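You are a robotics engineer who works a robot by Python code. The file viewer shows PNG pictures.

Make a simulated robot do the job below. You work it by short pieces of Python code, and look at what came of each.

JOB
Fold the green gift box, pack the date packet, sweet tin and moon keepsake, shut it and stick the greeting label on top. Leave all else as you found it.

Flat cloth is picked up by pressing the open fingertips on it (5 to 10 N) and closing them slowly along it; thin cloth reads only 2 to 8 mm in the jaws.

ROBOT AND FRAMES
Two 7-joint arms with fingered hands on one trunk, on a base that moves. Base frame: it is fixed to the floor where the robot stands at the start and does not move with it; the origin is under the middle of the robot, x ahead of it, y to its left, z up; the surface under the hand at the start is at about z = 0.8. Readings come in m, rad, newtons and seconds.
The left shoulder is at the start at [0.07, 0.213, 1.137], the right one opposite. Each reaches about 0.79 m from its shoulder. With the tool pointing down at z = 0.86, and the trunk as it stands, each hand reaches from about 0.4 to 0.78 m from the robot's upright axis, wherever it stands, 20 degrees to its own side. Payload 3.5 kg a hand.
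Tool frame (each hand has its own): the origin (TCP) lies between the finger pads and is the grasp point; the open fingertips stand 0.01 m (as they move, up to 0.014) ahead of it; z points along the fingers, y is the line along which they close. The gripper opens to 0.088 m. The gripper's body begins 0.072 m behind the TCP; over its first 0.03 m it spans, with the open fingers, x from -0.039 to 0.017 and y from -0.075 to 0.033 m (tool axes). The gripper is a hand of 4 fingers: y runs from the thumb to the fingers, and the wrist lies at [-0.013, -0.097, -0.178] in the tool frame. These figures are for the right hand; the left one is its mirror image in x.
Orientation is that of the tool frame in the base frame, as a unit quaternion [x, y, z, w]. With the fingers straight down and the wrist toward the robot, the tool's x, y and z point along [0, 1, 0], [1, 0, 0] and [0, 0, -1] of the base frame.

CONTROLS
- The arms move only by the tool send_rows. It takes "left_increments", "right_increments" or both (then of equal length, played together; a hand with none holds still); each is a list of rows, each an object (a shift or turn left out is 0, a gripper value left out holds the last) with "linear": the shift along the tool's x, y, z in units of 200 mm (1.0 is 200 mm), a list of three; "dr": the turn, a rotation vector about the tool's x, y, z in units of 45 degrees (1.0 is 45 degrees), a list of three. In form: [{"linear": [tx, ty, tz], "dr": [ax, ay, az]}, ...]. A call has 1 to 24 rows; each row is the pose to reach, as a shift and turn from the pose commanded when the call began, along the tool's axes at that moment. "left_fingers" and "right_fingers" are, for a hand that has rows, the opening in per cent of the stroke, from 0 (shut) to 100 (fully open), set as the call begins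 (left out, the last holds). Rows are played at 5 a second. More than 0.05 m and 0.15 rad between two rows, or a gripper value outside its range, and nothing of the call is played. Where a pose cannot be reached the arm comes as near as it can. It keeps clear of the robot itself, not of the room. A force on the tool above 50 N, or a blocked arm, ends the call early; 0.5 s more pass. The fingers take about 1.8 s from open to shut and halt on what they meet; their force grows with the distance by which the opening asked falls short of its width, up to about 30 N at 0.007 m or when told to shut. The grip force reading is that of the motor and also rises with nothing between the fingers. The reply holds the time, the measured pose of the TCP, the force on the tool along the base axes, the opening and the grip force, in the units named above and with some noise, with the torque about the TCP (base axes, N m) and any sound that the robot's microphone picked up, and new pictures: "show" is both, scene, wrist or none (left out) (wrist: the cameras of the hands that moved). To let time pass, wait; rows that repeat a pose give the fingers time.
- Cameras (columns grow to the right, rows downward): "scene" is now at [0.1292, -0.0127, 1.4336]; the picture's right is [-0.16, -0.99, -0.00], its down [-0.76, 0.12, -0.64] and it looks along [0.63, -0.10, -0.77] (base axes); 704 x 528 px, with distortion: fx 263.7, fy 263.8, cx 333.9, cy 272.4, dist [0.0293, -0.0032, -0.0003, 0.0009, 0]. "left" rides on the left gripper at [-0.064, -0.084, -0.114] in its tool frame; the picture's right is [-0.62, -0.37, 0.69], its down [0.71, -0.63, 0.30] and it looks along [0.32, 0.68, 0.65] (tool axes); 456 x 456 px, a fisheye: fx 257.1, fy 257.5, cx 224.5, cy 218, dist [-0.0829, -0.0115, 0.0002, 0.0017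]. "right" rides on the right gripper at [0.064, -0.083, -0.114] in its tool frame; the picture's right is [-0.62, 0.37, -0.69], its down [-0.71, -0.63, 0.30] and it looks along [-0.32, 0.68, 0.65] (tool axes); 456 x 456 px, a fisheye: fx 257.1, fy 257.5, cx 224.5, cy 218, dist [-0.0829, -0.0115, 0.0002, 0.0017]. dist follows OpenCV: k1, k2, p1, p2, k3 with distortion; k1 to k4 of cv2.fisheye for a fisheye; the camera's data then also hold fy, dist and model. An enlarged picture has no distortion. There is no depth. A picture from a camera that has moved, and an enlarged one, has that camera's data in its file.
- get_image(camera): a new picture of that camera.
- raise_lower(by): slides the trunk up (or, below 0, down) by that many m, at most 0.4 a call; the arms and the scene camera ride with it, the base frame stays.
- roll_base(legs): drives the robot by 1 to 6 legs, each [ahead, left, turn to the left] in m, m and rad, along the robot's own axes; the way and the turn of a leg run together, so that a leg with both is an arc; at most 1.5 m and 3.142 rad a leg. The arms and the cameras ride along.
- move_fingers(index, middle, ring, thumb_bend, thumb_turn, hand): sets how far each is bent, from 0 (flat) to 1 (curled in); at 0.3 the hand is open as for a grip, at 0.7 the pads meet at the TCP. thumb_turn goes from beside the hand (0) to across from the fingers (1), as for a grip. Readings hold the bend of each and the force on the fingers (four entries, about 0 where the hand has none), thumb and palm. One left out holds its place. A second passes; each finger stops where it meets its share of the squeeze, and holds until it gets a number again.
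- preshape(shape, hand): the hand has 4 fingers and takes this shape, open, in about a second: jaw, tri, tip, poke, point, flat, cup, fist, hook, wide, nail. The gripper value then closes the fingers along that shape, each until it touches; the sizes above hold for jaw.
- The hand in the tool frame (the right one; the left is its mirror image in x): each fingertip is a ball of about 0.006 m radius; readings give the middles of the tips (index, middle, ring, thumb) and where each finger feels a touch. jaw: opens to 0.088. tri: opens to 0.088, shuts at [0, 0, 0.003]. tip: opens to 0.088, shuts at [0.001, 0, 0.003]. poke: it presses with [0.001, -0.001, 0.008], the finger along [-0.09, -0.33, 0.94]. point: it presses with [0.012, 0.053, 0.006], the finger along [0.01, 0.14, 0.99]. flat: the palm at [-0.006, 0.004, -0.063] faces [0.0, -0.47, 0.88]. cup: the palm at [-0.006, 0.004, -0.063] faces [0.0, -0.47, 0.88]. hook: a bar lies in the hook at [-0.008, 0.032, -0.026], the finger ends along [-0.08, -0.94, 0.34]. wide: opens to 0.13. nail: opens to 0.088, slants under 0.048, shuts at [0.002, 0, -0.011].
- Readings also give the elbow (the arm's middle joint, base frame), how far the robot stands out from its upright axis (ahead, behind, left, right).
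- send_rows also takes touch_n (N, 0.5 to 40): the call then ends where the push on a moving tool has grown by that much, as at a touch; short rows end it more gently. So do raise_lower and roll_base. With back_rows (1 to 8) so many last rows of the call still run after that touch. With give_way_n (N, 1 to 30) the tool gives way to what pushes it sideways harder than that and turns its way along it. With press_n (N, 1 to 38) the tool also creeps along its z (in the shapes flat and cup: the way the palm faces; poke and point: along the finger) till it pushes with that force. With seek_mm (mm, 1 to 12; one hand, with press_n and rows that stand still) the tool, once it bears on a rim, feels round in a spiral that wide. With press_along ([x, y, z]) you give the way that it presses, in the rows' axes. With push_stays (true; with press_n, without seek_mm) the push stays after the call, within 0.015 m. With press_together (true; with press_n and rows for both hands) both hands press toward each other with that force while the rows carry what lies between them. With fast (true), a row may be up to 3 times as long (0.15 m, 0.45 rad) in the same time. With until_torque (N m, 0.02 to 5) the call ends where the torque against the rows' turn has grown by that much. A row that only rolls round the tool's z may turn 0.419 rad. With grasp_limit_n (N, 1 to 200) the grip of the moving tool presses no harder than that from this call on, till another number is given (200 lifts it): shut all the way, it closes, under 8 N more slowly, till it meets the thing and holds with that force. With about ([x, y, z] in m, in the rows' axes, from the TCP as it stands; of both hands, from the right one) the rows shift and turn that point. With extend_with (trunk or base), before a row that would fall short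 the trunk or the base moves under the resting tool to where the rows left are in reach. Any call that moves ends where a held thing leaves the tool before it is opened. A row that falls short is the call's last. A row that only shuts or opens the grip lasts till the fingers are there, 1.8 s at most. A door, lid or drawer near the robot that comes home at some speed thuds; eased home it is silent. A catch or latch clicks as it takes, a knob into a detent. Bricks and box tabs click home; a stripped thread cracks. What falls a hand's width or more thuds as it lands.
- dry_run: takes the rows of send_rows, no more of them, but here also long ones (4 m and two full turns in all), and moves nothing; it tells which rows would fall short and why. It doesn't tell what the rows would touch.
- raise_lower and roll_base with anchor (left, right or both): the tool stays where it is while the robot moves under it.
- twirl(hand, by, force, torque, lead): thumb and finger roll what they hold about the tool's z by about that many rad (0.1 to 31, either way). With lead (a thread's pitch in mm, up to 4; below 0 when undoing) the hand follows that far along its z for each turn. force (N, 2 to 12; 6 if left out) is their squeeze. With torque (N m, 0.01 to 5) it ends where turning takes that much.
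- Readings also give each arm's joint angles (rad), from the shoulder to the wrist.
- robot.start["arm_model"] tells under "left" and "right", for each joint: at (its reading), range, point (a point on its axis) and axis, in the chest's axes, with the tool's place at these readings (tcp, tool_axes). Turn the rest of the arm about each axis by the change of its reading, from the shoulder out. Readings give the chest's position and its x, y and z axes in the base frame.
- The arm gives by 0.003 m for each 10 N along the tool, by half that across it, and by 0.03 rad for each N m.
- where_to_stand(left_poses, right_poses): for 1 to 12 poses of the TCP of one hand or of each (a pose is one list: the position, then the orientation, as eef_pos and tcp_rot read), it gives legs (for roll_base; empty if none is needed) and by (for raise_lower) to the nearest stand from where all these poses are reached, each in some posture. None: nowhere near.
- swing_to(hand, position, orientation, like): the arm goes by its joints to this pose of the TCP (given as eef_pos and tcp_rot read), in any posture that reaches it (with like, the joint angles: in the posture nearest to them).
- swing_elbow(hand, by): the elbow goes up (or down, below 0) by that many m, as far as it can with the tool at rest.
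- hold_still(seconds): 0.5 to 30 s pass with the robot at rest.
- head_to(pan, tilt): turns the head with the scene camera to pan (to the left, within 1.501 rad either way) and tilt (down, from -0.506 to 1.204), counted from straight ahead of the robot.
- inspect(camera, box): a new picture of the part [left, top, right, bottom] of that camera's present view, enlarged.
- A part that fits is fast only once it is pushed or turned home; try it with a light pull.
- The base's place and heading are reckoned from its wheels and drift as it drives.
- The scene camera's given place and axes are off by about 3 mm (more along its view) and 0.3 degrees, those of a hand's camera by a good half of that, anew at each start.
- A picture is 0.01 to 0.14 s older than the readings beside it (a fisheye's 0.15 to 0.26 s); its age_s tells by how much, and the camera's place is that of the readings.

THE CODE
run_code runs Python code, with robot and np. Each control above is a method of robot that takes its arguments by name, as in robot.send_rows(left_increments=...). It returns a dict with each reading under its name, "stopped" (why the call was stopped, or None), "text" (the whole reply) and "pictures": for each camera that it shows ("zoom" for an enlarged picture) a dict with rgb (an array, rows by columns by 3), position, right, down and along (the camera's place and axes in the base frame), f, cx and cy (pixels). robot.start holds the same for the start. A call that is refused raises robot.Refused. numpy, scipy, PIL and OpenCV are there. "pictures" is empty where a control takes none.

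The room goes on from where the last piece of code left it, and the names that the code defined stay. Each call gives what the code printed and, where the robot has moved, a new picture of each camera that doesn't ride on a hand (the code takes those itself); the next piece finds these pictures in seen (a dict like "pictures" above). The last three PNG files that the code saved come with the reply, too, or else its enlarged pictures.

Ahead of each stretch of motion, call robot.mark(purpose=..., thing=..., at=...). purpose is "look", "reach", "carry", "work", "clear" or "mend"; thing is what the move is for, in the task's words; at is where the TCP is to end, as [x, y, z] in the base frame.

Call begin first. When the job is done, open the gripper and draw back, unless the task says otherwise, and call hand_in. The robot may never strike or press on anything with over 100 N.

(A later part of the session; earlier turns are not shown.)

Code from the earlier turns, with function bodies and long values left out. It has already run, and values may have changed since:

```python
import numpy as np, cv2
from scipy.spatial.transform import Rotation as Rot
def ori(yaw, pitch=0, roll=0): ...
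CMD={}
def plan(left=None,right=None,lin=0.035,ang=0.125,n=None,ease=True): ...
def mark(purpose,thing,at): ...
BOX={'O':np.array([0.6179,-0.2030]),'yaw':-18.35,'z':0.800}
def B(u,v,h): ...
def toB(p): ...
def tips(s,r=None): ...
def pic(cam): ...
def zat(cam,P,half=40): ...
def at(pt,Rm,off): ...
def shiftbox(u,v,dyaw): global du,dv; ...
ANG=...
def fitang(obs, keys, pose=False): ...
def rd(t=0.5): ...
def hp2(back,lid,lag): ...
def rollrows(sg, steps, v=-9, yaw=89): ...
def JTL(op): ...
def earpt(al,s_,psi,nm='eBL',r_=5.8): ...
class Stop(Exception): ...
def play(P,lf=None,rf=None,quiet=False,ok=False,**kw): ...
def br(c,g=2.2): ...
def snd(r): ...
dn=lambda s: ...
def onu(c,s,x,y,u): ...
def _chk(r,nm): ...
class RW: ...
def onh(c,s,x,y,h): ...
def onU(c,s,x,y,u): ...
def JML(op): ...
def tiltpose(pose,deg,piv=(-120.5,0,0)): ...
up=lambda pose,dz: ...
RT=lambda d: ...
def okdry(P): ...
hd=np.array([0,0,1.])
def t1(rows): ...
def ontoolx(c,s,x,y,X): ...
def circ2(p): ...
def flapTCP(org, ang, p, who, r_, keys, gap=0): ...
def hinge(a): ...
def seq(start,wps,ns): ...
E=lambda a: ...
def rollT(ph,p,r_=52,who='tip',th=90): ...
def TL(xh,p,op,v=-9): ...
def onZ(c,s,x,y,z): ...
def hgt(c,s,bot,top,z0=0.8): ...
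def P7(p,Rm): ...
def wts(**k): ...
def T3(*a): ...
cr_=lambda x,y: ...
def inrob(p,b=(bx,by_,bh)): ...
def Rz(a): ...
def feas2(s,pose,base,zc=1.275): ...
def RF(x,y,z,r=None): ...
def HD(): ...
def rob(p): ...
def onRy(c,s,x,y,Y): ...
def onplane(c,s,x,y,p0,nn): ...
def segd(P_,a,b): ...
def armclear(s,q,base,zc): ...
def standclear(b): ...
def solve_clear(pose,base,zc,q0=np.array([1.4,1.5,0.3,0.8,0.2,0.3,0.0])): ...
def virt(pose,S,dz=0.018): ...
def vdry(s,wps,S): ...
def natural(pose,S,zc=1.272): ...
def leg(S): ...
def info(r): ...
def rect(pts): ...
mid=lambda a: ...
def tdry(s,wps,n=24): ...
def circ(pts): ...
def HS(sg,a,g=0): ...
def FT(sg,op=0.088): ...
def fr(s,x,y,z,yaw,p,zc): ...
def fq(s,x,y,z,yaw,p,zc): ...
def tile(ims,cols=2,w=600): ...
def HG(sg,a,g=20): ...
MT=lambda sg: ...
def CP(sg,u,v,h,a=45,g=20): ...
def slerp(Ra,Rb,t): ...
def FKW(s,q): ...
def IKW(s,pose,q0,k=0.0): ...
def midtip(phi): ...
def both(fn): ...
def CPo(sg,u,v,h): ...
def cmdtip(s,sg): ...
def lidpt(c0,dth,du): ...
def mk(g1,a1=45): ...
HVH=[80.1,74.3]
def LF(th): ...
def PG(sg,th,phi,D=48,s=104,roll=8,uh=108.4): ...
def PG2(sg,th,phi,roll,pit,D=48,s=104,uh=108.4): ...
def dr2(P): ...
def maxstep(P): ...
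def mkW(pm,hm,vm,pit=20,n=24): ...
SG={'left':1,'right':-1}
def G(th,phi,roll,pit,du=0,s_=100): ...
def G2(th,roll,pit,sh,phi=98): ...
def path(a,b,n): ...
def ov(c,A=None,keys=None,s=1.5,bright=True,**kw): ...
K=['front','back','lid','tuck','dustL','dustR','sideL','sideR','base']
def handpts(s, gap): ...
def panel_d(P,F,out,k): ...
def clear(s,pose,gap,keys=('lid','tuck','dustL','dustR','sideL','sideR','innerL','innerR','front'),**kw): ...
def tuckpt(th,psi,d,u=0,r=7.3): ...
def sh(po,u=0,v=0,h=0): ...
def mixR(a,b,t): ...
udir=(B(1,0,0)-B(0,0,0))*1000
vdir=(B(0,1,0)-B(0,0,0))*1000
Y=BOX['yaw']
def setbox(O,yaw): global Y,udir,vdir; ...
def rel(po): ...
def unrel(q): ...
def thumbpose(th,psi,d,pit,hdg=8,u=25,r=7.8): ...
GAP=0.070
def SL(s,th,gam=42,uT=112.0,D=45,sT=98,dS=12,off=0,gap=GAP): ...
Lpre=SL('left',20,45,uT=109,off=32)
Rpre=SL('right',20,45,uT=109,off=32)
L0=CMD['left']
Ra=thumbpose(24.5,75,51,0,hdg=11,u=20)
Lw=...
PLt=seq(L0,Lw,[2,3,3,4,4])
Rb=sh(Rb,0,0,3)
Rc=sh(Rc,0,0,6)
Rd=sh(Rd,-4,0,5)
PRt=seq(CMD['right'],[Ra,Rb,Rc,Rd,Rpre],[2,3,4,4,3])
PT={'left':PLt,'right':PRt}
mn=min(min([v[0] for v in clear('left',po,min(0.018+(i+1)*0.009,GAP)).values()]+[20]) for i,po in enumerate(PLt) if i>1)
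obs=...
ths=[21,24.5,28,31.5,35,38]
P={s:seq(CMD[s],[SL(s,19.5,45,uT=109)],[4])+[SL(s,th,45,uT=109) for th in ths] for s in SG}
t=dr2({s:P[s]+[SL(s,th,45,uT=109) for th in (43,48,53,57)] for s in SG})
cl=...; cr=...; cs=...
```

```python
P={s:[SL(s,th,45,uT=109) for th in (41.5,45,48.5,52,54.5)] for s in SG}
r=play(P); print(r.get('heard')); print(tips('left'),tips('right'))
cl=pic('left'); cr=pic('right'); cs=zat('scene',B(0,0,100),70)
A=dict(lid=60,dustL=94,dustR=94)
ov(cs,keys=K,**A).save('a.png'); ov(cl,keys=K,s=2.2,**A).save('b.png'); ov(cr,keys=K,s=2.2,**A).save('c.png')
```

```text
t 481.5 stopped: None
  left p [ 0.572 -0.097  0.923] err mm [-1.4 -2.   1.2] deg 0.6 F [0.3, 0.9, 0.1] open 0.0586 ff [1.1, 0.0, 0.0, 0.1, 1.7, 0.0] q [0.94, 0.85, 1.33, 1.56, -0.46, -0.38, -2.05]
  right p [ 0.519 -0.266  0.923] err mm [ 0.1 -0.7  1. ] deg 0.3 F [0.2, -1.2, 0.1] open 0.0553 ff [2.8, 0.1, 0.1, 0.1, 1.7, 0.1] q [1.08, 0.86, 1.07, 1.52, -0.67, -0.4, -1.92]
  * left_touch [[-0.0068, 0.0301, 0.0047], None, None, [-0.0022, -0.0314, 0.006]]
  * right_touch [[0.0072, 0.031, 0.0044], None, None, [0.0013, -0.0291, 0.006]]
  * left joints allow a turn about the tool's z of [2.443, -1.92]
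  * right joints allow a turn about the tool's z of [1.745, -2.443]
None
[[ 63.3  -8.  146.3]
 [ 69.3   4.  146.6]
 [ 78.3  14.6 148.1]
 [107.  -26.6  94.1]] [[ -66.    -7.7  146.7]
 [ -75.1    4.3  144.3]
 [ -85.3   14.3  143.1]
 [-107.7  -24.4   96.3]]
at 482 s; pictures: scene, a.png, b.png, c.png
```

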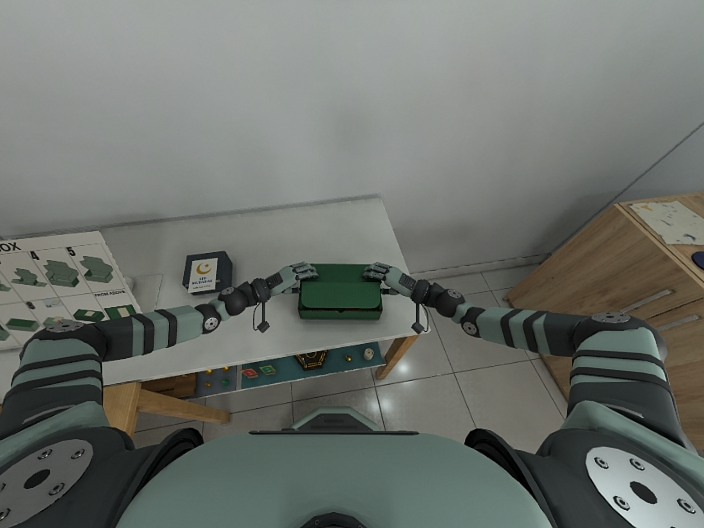

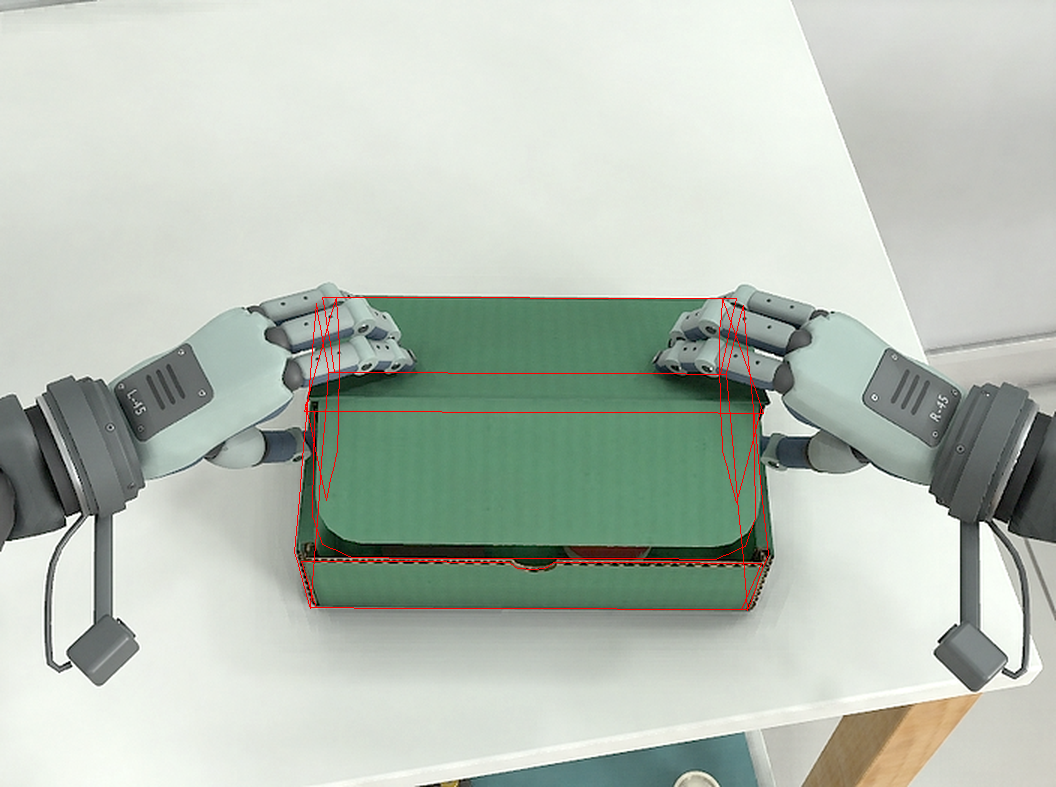

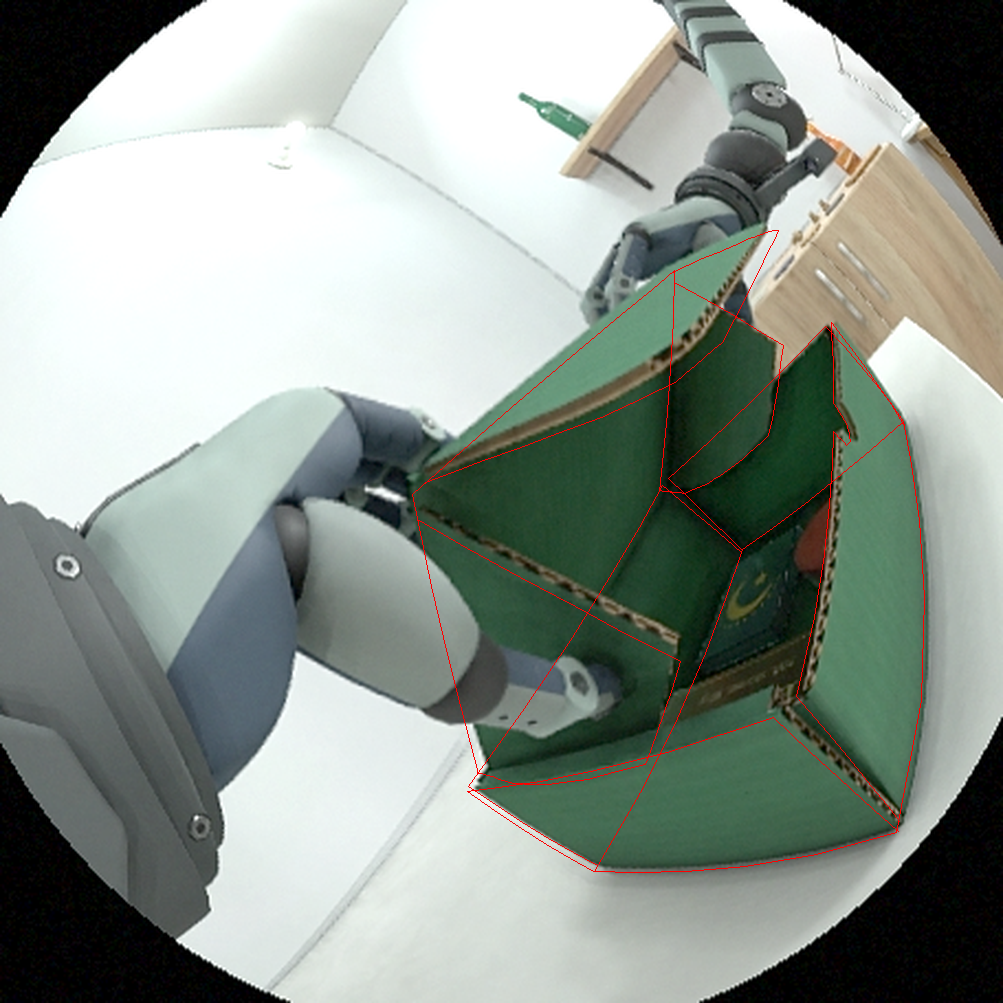

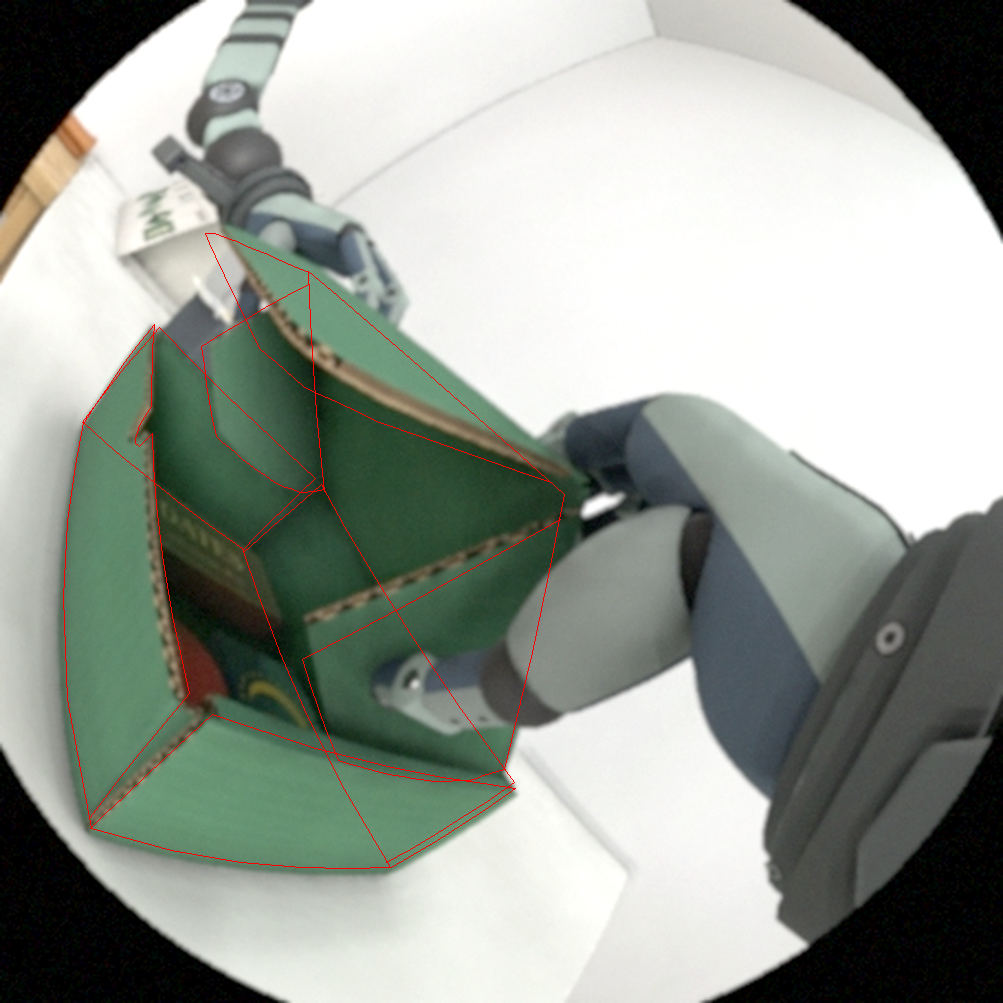

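```python
ANG.update(lid=58,tuck=55,dustL=98,dustR=89)
TT=np.array([0,-0.0355,0.002])
def TP(th,psi,d,pit,r=7.5,u=-12,hdg=10): return at(tuckpt(th,psi,d,u,r),ori(Y+hdg,pit),TT)
R0=CMD['right']; Rs=TP(54,55,48,17,r=20)
Ra=(R0[0]-R0[1][:,2]*0.022+(-udir*6+hd*4)/1000,mixR(R0[1],Rs[1],0.08))
Rb=at(B(-128,-62,160),mixR(R0[1],Rs[1],0.4),TT); Rc=at(B(-75,-82,172),mixR(R0[1],Rs[1],0.72),TT)
Pa=seq(R0,[Ra,Rb,Rc,Rs],[2,4,3,3])
fold=[TP(54,p,d,17,r=r_) for p,d,r_ in ((57,48,8),(68,47.5,7),(79,47,6.5),(90,46,6),(99,45,5.5))]
P={'right':Pa+fold}; print(dr2({'right':Pa+fold+[TP(th,100,44,th-38,r=5.5) for th in (58,62,66,70)]}),maxstep(P))
for i,po in enumerate(Pa): print(i,toB(po[0]).round(),{k:v for k,v in clear('right',po,GAP).items() if v[0]<14})
for p,po in zip((57,68,79,90,99),fold): print(p,clear('right',po,GAP,tuck=p))
```

```text
every row is in reach [np.float64(0.11)]
0 [-100.  -19.  131.] {'lid': (5, 0), 'dustR': (4, 30)}
1 [-110.  -23.  141.] {'lid': (10, 0)}
2 [-110.  -28.  151.] {}
3 [-110.  -32.  161.] {}
4 [-111.  -36.  172.] {}
5 [-111.  -40.  182.] {}
6 [-95. -45. 185.] {'tuck': (10, 30)}
7 [-79. -49. 187.] {}
8 [-63. -53. 189.] {}
9 [-44. -54. 184.] {}
10 [-25. -55. 180.] {}
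11 [ -6. -56. 175.] {}
57 {'lid': (11, 0), 'tuck': (2, 30)}
68 {'lid': (6, 0), 'tuck': (1, 30)}
79 {'lid': (2, 0), 'tuck': (0, 30)}
90 {'lid': (1, 0), 'tuck': (-1, 30)}
99 {'lid': (2, 0), 'tuck': (-1, 30)}
at 482 s; pictures: scene
```

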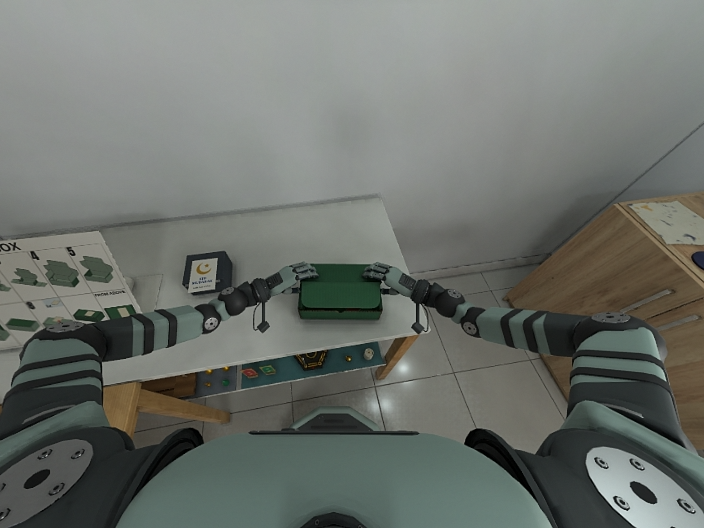

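```python
fold=[TP(54,p,d,15.5,r=r_) for p,d,r_ in ((57,48,8),(68,47.5,7),(79,47,6.5),(90,46,6),(99,45,5.5))]
mark('reach','tuck flap of the gift box',Rs[0])
r=play({'right':Pa}); print(r['left_finger forces'])
cs=zat('scene',B(0,0,100),70); cl=pic('left'); cr=pic('right')
ov(cs,keys=K).save('a.png'); ov(cl,keys=K,s=2.2).save('b.png'); ov(cr,keys=K,s=2.2).save('c.png')
```

```text
t 485.2 stopped: None
  right p [ 0.505 -0.173  0.974] err mm [ 0.4  0.6 -0.9] deg 0.2 F [-0.2, -0.4, -0.4] open 0.0566 ff [0.1, 0.1, 0.0, 0.0, 0.1, 0.1] q [0.78, 0.55, 1.91, 2.15, 0.5, 1.44, -1.45]
  * left_touch [[-0.0073, 0.0299, 0.0051], None, None, [-0.0015, -0.0309, 0.0061]]
  * right joints allow a turn about the tool's z of [0.698, -3.142]
[1.3, 0.0, 0.0, 0.0, 1.6, 0.0]
at 485 s; pictures: scene, a.png, b.png, c.png
```

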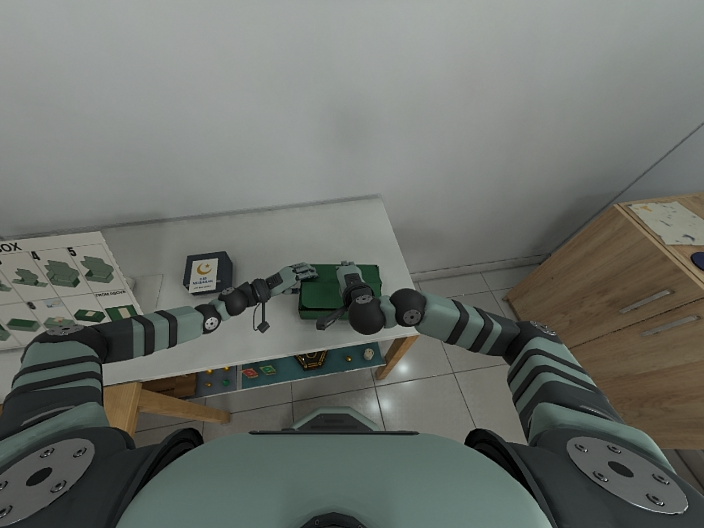

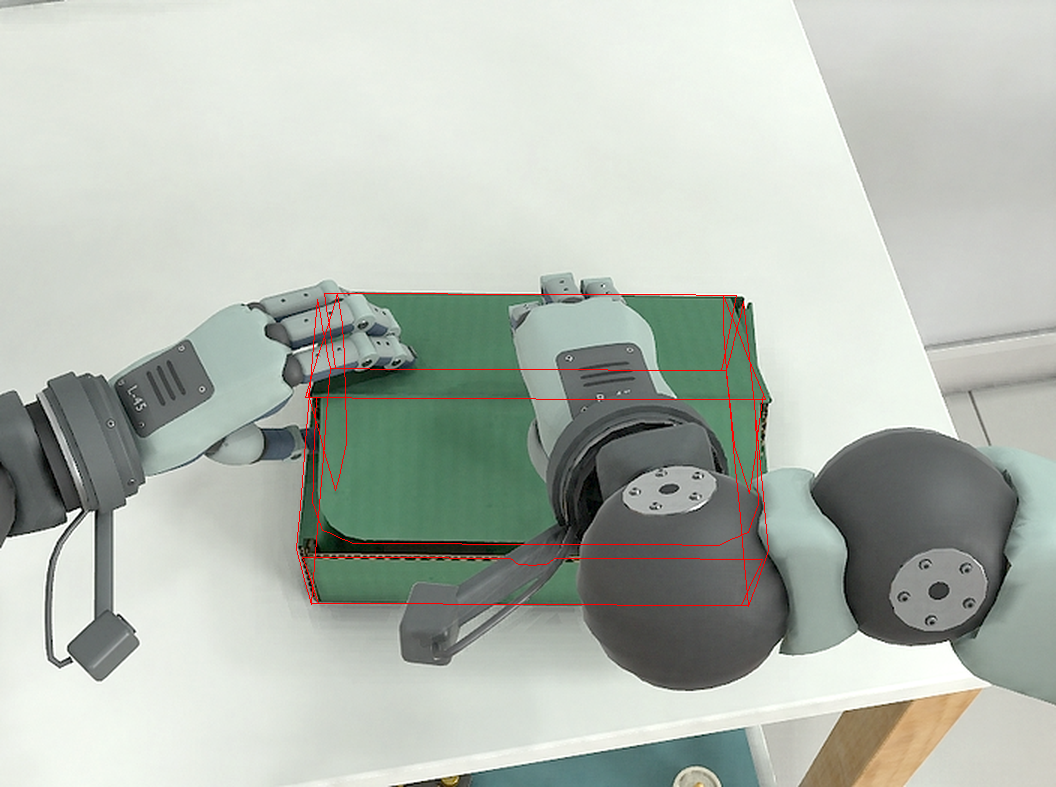

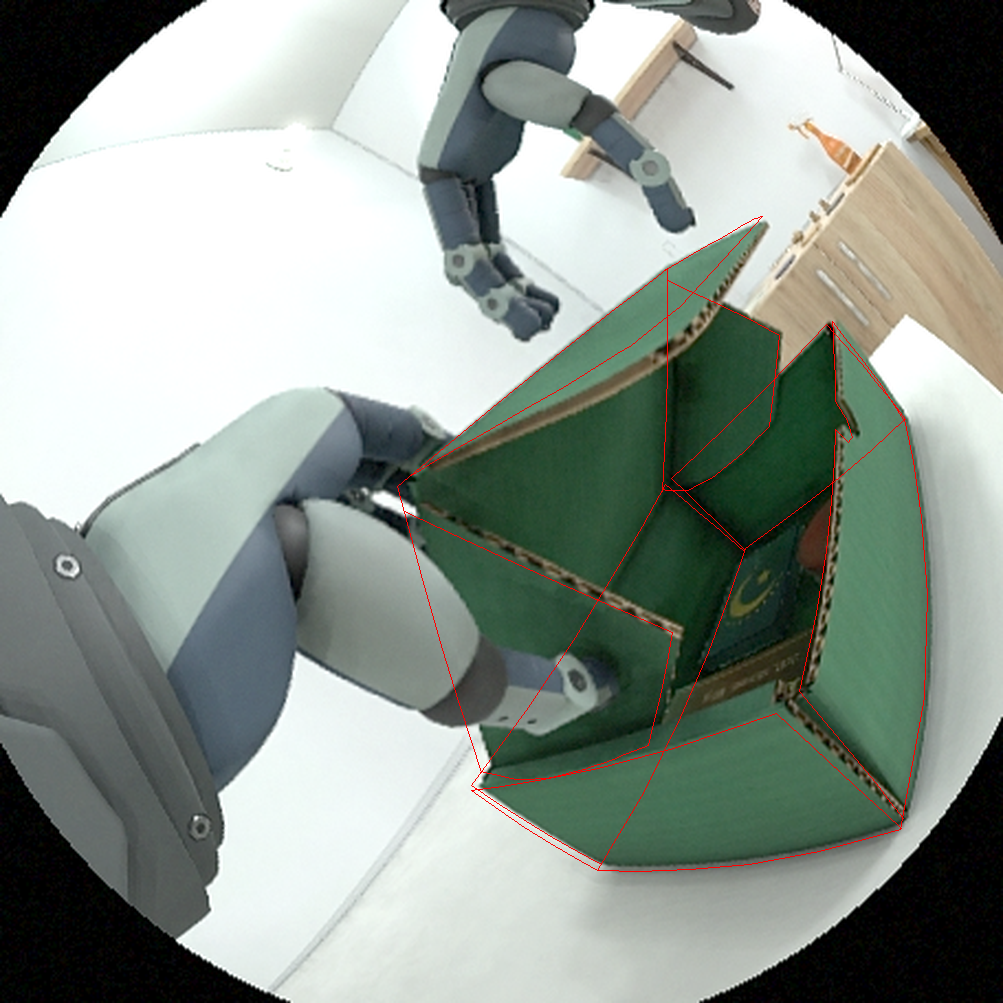

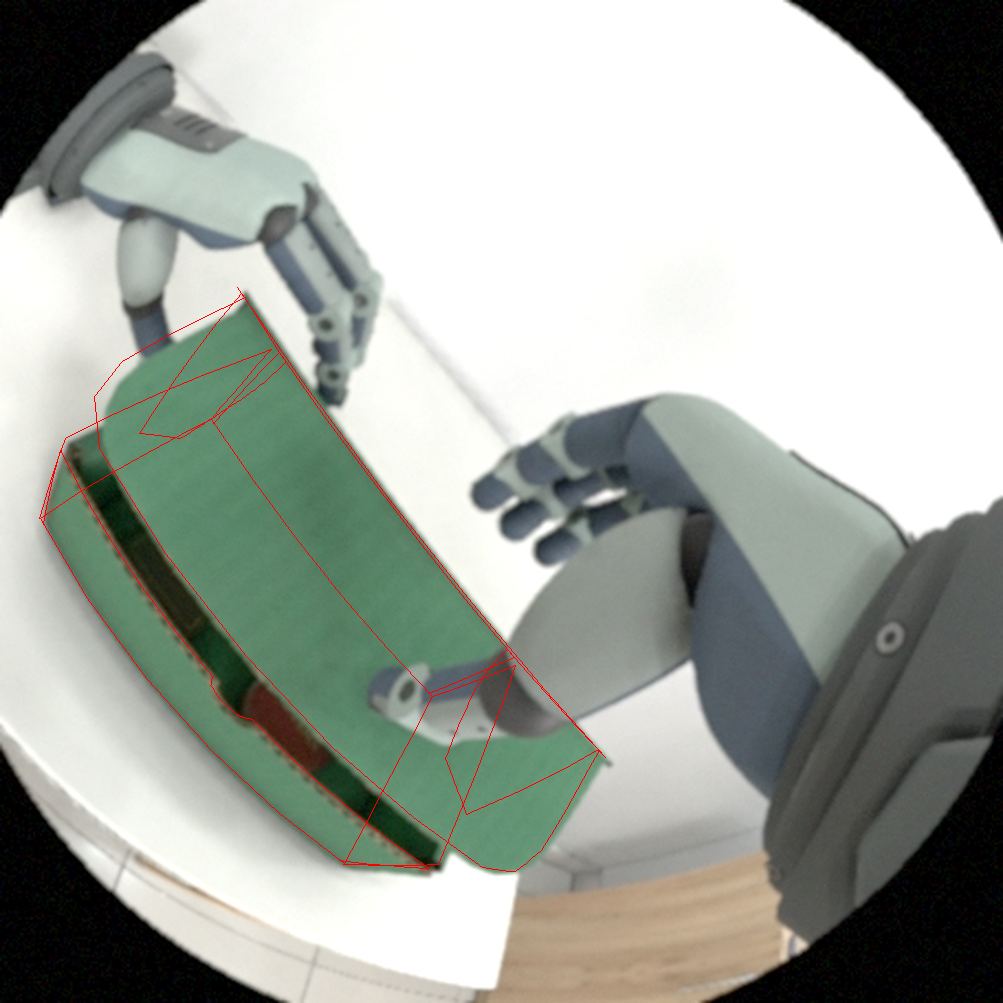

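```python
shiftbox(-1.5,0,0); setbox(BOX['O'],BOX['yaw'])
fold=[TP(54.3,p,d,15.5,r=r_) for p,d,r_ in ((57,48,8),(68,47.5,7),(79,47,6.5),(90,46,6),(99,45,5.5))]
print(dr2({'right':fold+[TP(th,100,44,th-39,r=5.5) for th in (58,62,66,70)]}))
mark('work','tuck flap of the gift box',TP(70,100,44,31)[0])
r=play({'right':fold}); print(r['left_finger forces'],r.get('heard')); print(tips('right'))
cs=zat('scene',B(0,0,100),70); cl=pic('left'); cr=pic('right')
A=dict(lid=59,tuck=99)
ov(cs,keys=K,**A).save('a.png'); ov(cl,keys=K,s=2.2,**A).save('b.png'); ov(cr,keys=K,s=2.2,**A).save('c.png')
```

```text
{'O': array([ 0.56 , -0.186]), 'yaw': np.float64(-17.683189630004417), 'z': 0.8}
every row is in reach
t 486.7 stopped: None
  right p [ 0.53  -0.183  0.932] err mm [ 0.2  0.3 -0.3] deg 0.4 F [-2.0, 0.4, 1.8] open 0.0595 ff [0.2, 0.0, 0.2, 0.0, 1.9, 0.0] q [0.98, 0.55, 1.63, 1.98, 0.37, 1.28, -1.36]
  * left_touch [[-0.007, 0.0278, 0.0048], None, None, [-0.0014, -0.0322, 0.0057]]
  * right_touch [None, None, None, [-0.0023, -0.0329, 0.0068]]
  * right joints allow a turn about the tool's z of [1.047, -3.142]
[0.5, 0.0, 0.1, 0.1, 1.2, 0.0] None
[[  4.8   3.8 137.9]
 [ -8.9   5.7 138.1]
 [-22.7   7.7 141.6]
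 [-12.8 -64.5 120.6]]
at 487 s; pictures: scene, a.png, b.png, c.png
```

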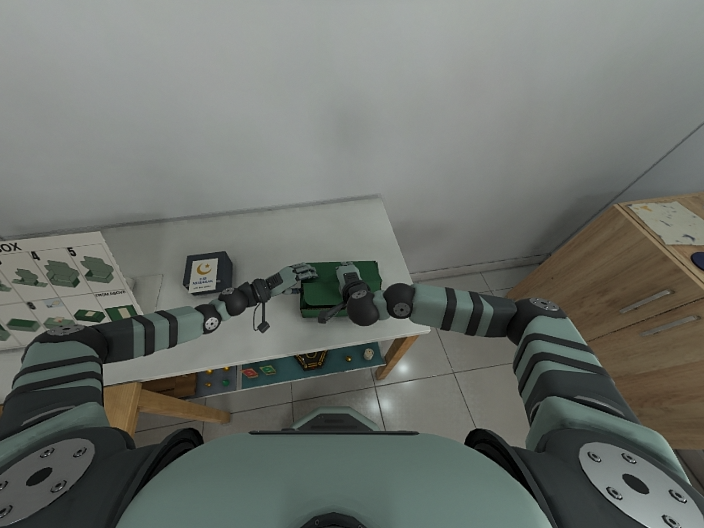

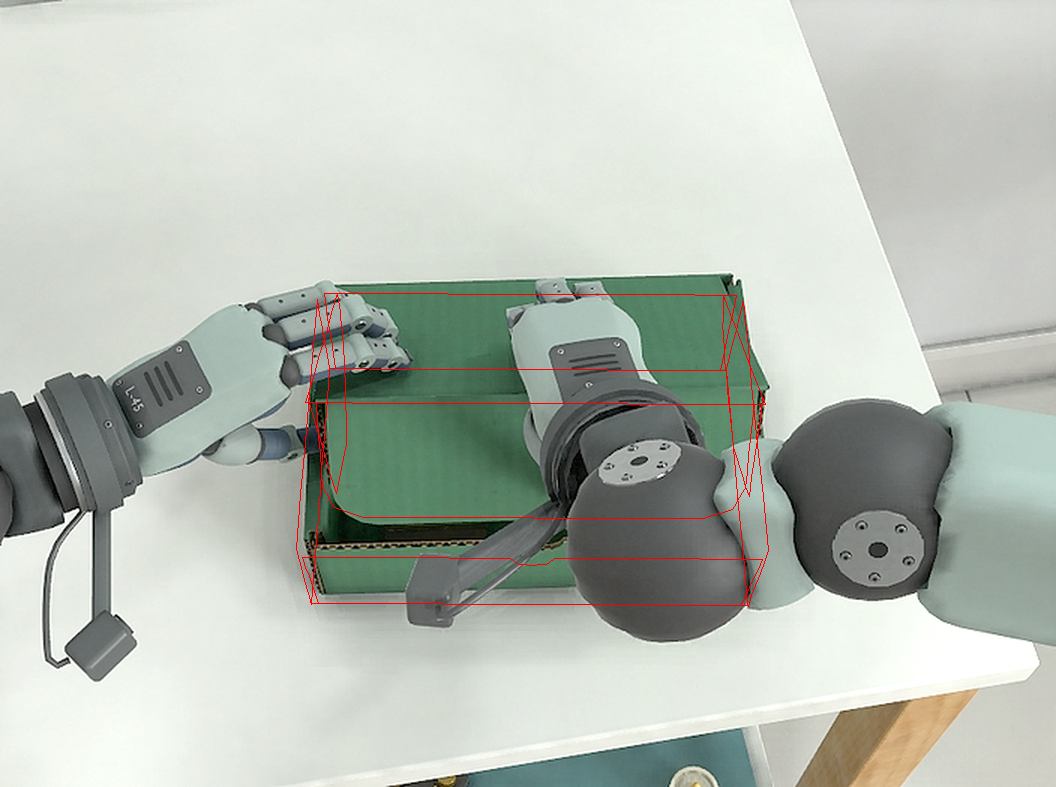

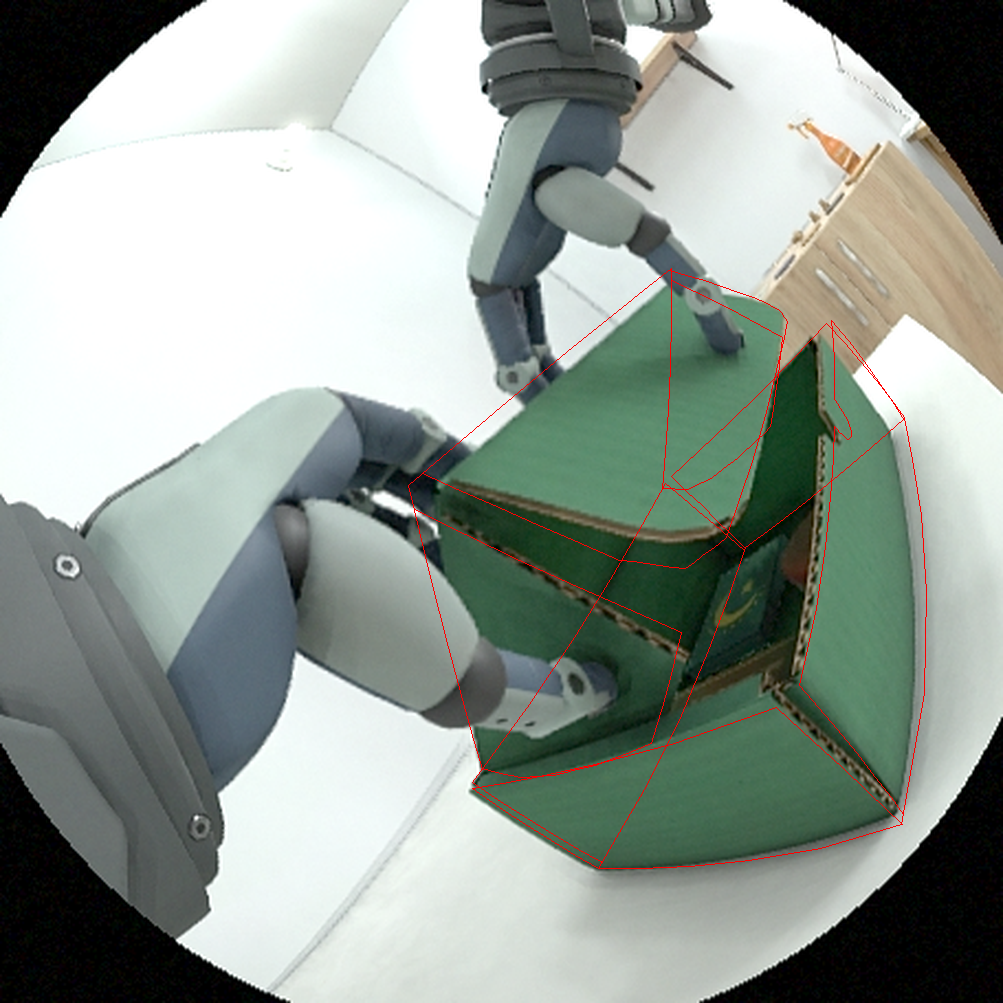

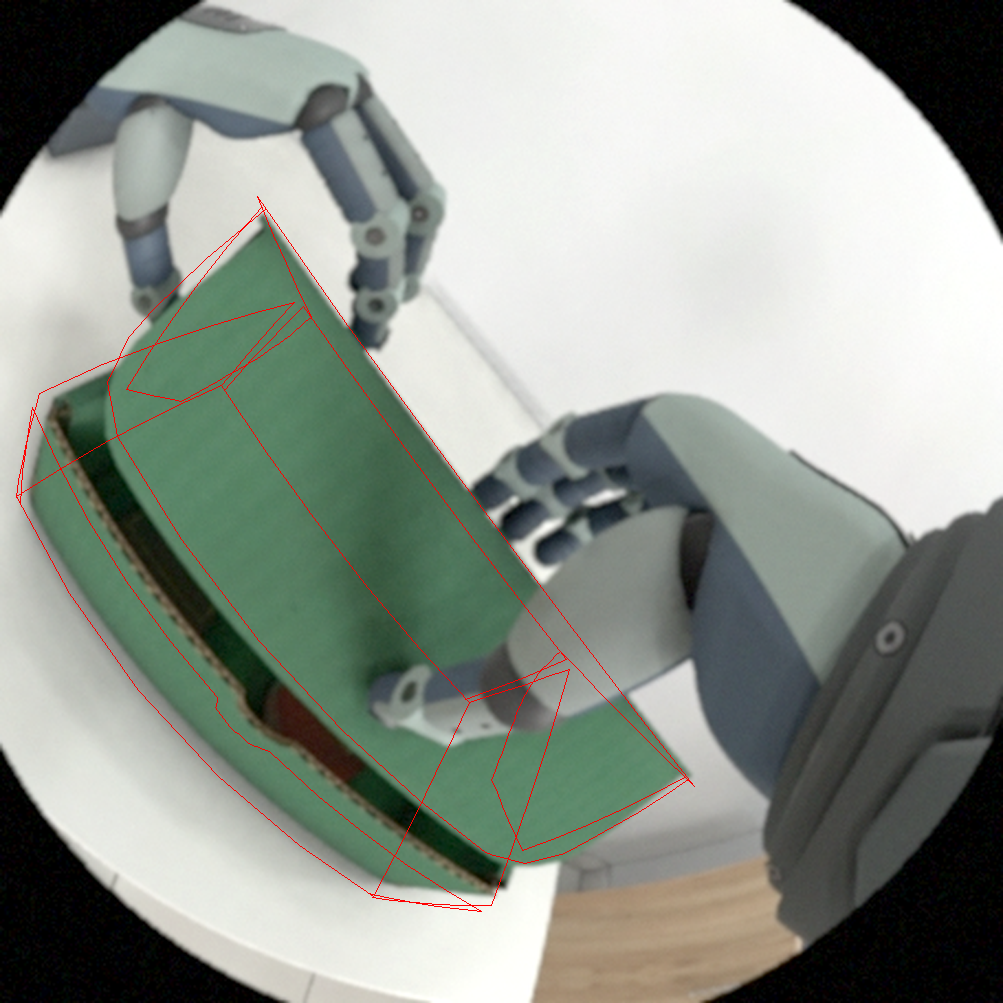

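```python
obs=[(cs,1.5,313,547,'front',115.5,73),(cs,1.5,321,594,'base',119,-75),(cs,1.5,732,276,'back',-115.5,73),(cs,1.5,309,400,'lid',108,145),(cs,1.5,769,387,'lid',-108,145),(cs,1.5,365,523,'tuck',84,68),
(cl,2.2,896,811,'base',119,-75),(cl,2.2,598,870,'base',119,75),(cl,2.2,897,424,'base',-119,-75),(cl,2.2,688,656,'dustL',117,64),(cl,2.2,437,490,'lid',108,145),(cl,2.2,815,340,'front',-115.5,73),(cl,2.2,735,524,'tuck',84,68),
(cr,2.2,30,497,'base',119,-75),(cr,2.2,386,885,'base',-119,-75),(cr,2.2,690,777,'lid',-108,145),(cr,2.2,261,214,'lid',108,145)]
ANG.update(lid=61,tuck=85)
fitang(obs,['lid','tuck','dustL'],True); setbox(BOX['O'],BOX['yaw']); print(tips('left'),tips('right'))
RB=ori(Y-88,15); IT=np.array([-0.0047,0.0353,0.0026])
LB=at(B(-2,87.5,58),RB,IT); L0=CMD['left']
La=(L0[0]-L0[1][:,2]*0.016+udir*0.010,mixR(L0[1],RB,0.05)); Lb=(B(118,62,135),mixR(L0[1],RB,0.55)); Lc=(B(62,112,92),mixR(L0[1],RB,0.92))
PL=plan(left=[La,Lb,Lc,sh(LB,4,7,4),LB],lin=0.03)['left']; print(len(PL),dr2({'left':PL}),maxstep({'left':PL}))
rp,rr=handpts('right',GAP); RPt=CMD['right'][0]+rp@CMD['right'][1].T
for i,po in enumerate(PL):
    lp,lr=handpts('left',GAP); LPt=po[0]+lp@po[1].T; dmin=(np.linalg.norm(LPt[:,None]-RPt[None],axis=2)-lr[:,None]-rr[None]).min()
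    print(i,toB(po[0]).round(),round(dmin*1000),{k:v for k,v in clear('left',po,GAP,keys=('lid','tuck','dustL','sideL','back'),dustL=89).items() if v[0]<14})
```

```text
{'lid': 60.7, 'tuck': 91.8, 'dustL': 94.0} pose [-1.57  8.36  1.87] res mm [-0.6, 1.0, -0.7, 1.0, 0.4, 0.8, 2.1, 1.1, -0.3, 2.1, 3.2, -0.3, -1.2, 1.8, -2.6, -0.2, -3.8, 2.0, -1.8, -0.6, -2.7, 1.0, 2.0, -4.4, 1.0, -0.2, -1.2, 1.3, 1.0, -0.9, -0.3, -1.4, -0.4, -0.1]
{'O': array([ 0.567, -0.19 ]), 'yaw': np.float64(-15.814738046761384), 'z': 0.8}
[[ 67.6 -14.4 145.2]
 [ 76.3  -2.8 143. ]
 [ 86.    7.6 142.9]
 [113.  -30.   95.7]] [[  6.5  -4.3 137.9]
 [ -7.3  -2.9 138.1]
 [-21.1  -1.3 141.6]
 [ -8.9 -73.2 120.6]]
10 left hand would fall short: row 7, 8, 9,..(row 7: the arm is stretched; short by 0.008 m and 0.017 rad; the last [np.float64(0.118)]
0 [107. -24. 129.] 62 {'lid': (4, 0), 'dustL': (12, 30)}
1 [115.  -5. 133.] 66 {}
2 [116.  24. 134.] 72 {}
3 [118.  53. 135.] 84 {}
4 [105.  74. 125.] 85 {}
5 [ 86.  90. 111.] 86 {}
6 [ 67. 107.  96.] 94 {}
7 [ 51. 106.  76.] 90 {}
8 [38. 99. 57.] 82 {'lid': (1, 35), 'back': (1, 35)}
9 [33. 91. 51.] 73 {'lid': (-6, 35), 'back': (-7, 35)}
at 487 s; pictures: scene
```

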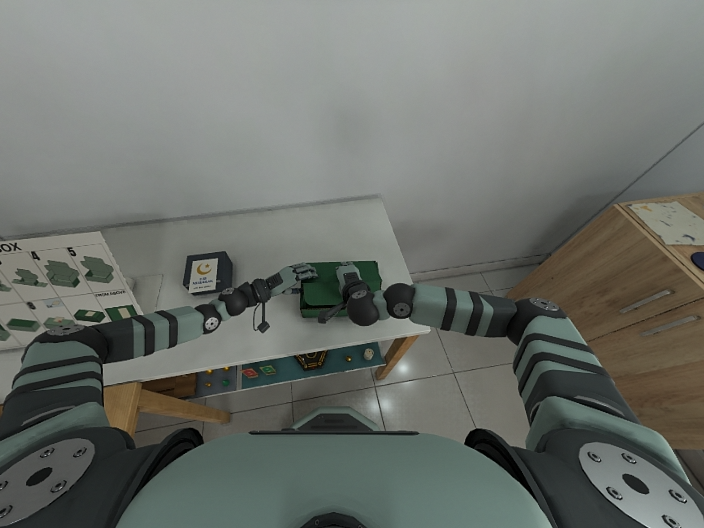

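```python
def rotH(po,dth,dv=0):
    hc=B(0,*HVH); Rr=Rot.from_rotvec(-udir*np.radians(dth)).as_matrix(); return (hc+Rr@(po[0]-hc)+vdir*dv/1000,Rr@po[1])
R0=CMD['right']
r=play({'right':[rotH(R0,a,b) for a,b in ((0.5,0.5),(1.2,1),(2,1.5),(3,2))]},rf=56); print(r['left_finger forces'],r.get('heard')); print(tips('right'))
cs=zat('scene',B(0,0,100),70); cl=pic('left'); cr=pic('right')
A=dict(lid=64,tuck=98)
ov(cs,keys=K,**A).save('a.png'); ov(cl,keys=K,s=2.2,**A).save('b.png'); ov(cr,keys=K,s=2.2,**A).save('c.png')
```

```text
t 488.0 stopped: None
  right p [ 0.529 -0.182  0.927] err mm [0.2 0.3 0.6] deg 0.2 F [0.0, -1.1, 2.9] open 0.0515 ff [1.7, 2.4, 0.4, 0.1, 3.2, 0.1] q [1.15, 0.53, 1.33, 1.98, 0.14, 1.29, -1.32]
  * left_touch [None, None, None, [-0.0017, -0.0352, 0.0062]]
  * right_touch [[0.0043, 0.0293, 0.0057], [-0.007, 0.029, 0.0073], [-0.0227, 0.0237, 0.0029], [-0.0008, -0.0295, 0.0062]]
  * right joints allow a turn about the tool's z of [1.222, -3.142]
[0.0, 0.0, 0.1, 0.1, 1.2, 0.0] None
[[  6.3  -8.4 134.3]
 [ -7.8  -7.9 133.8]
 [-22.3  -9.1 136. ]
 [ -9.  -70.5 113.6]]
at 488 s; pictures: scene, a.png, b.png, c.png
```

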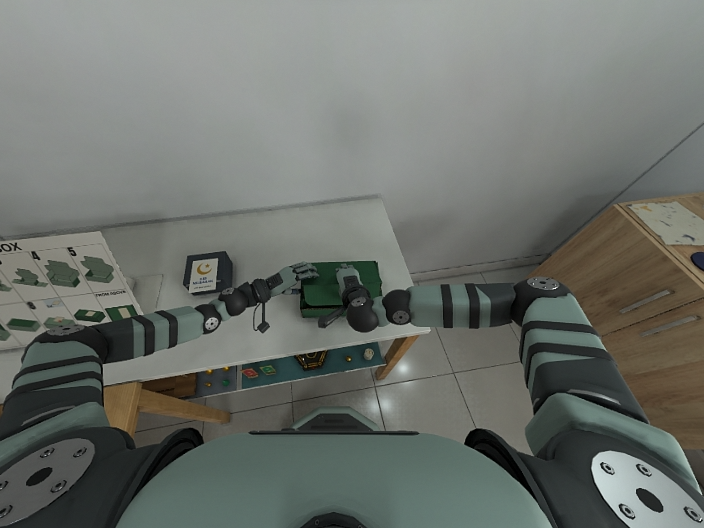

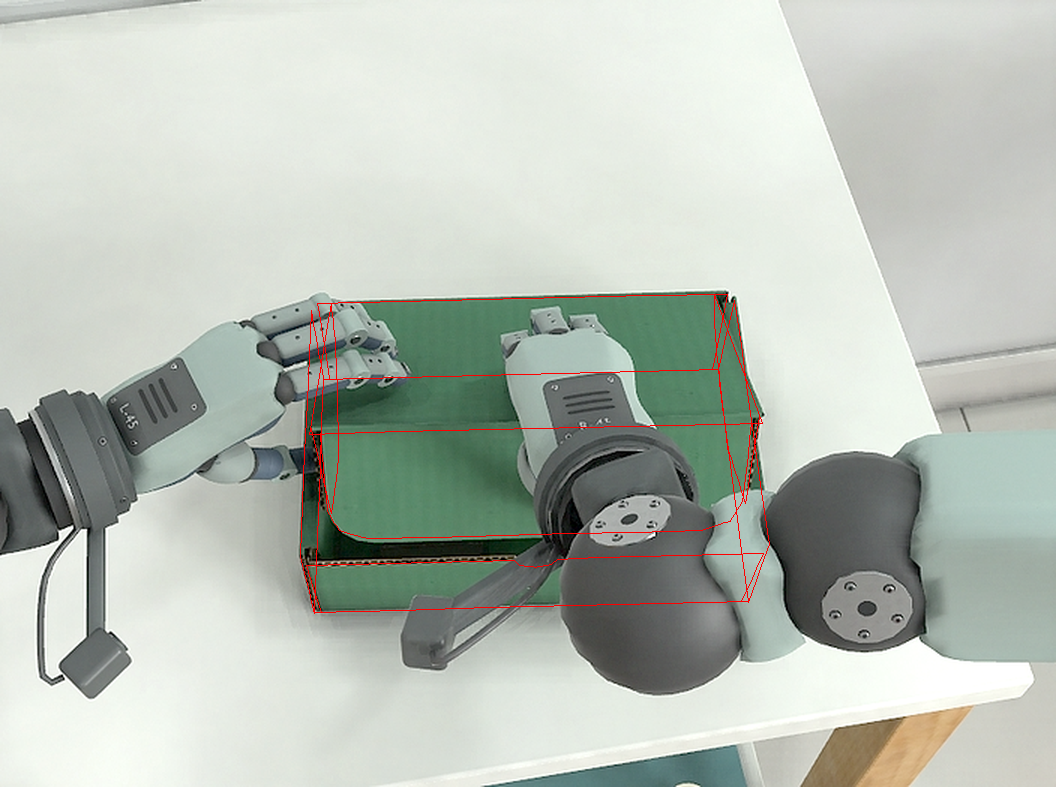

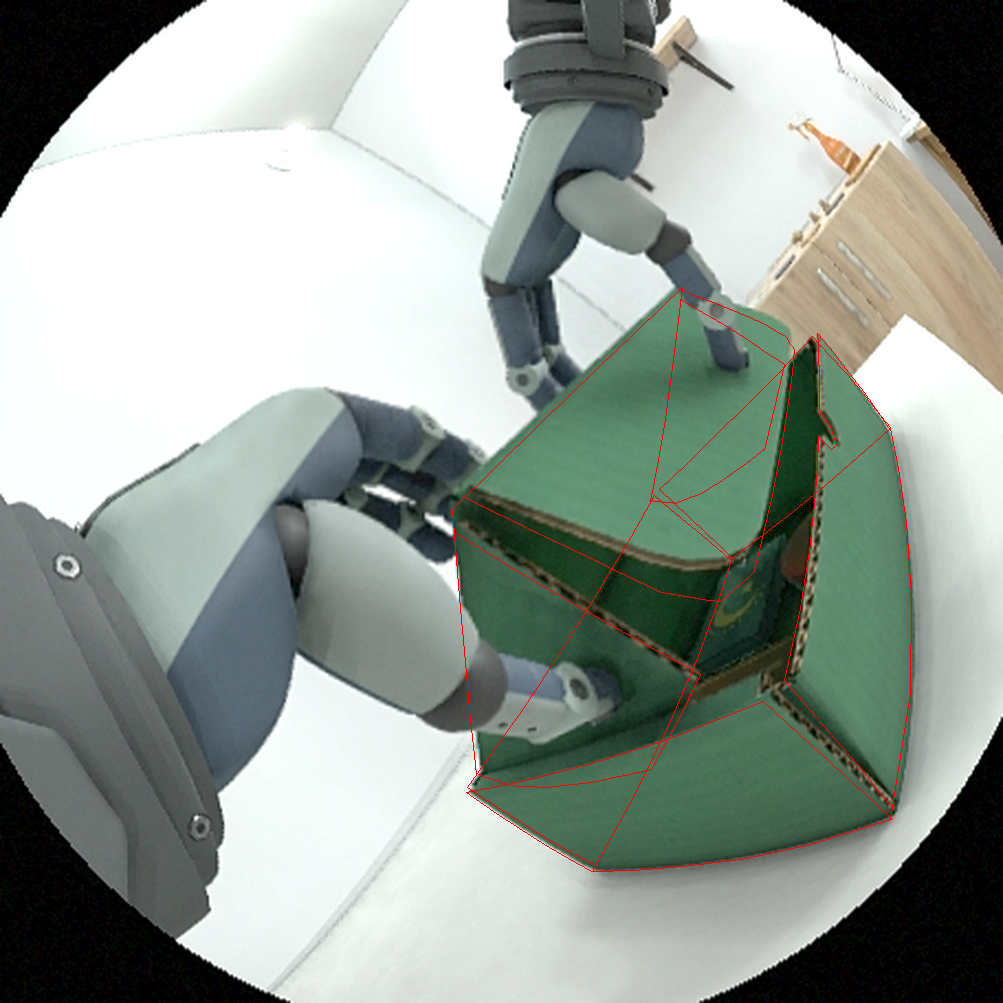

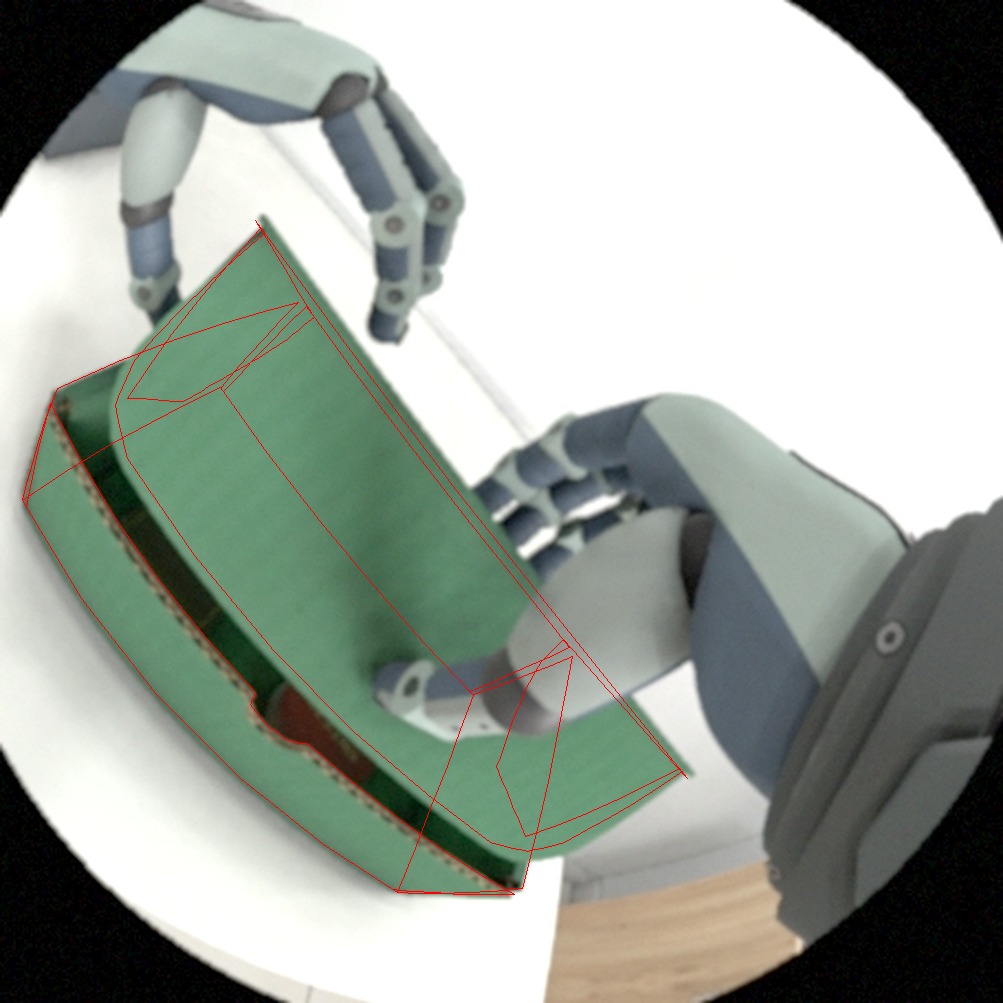

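```python
zl=zat('left',B(95,-62,105),95); zr=zat('right',B(95,-70,90),55); zr2=zat('right',B(-95,-70,90),55)
A=dict(lid=63.5,tuck=93)
ov(zl,keys=K,s=2.2,**A).save('a.png'); ov(zr,keys=K,s=2.2,**A).save('b.png'); ov(zr2,keys=K,s=2.2,**A).save('c.png')
```

```text
at 488 s; pictures: a.png, b.png, c.png
```

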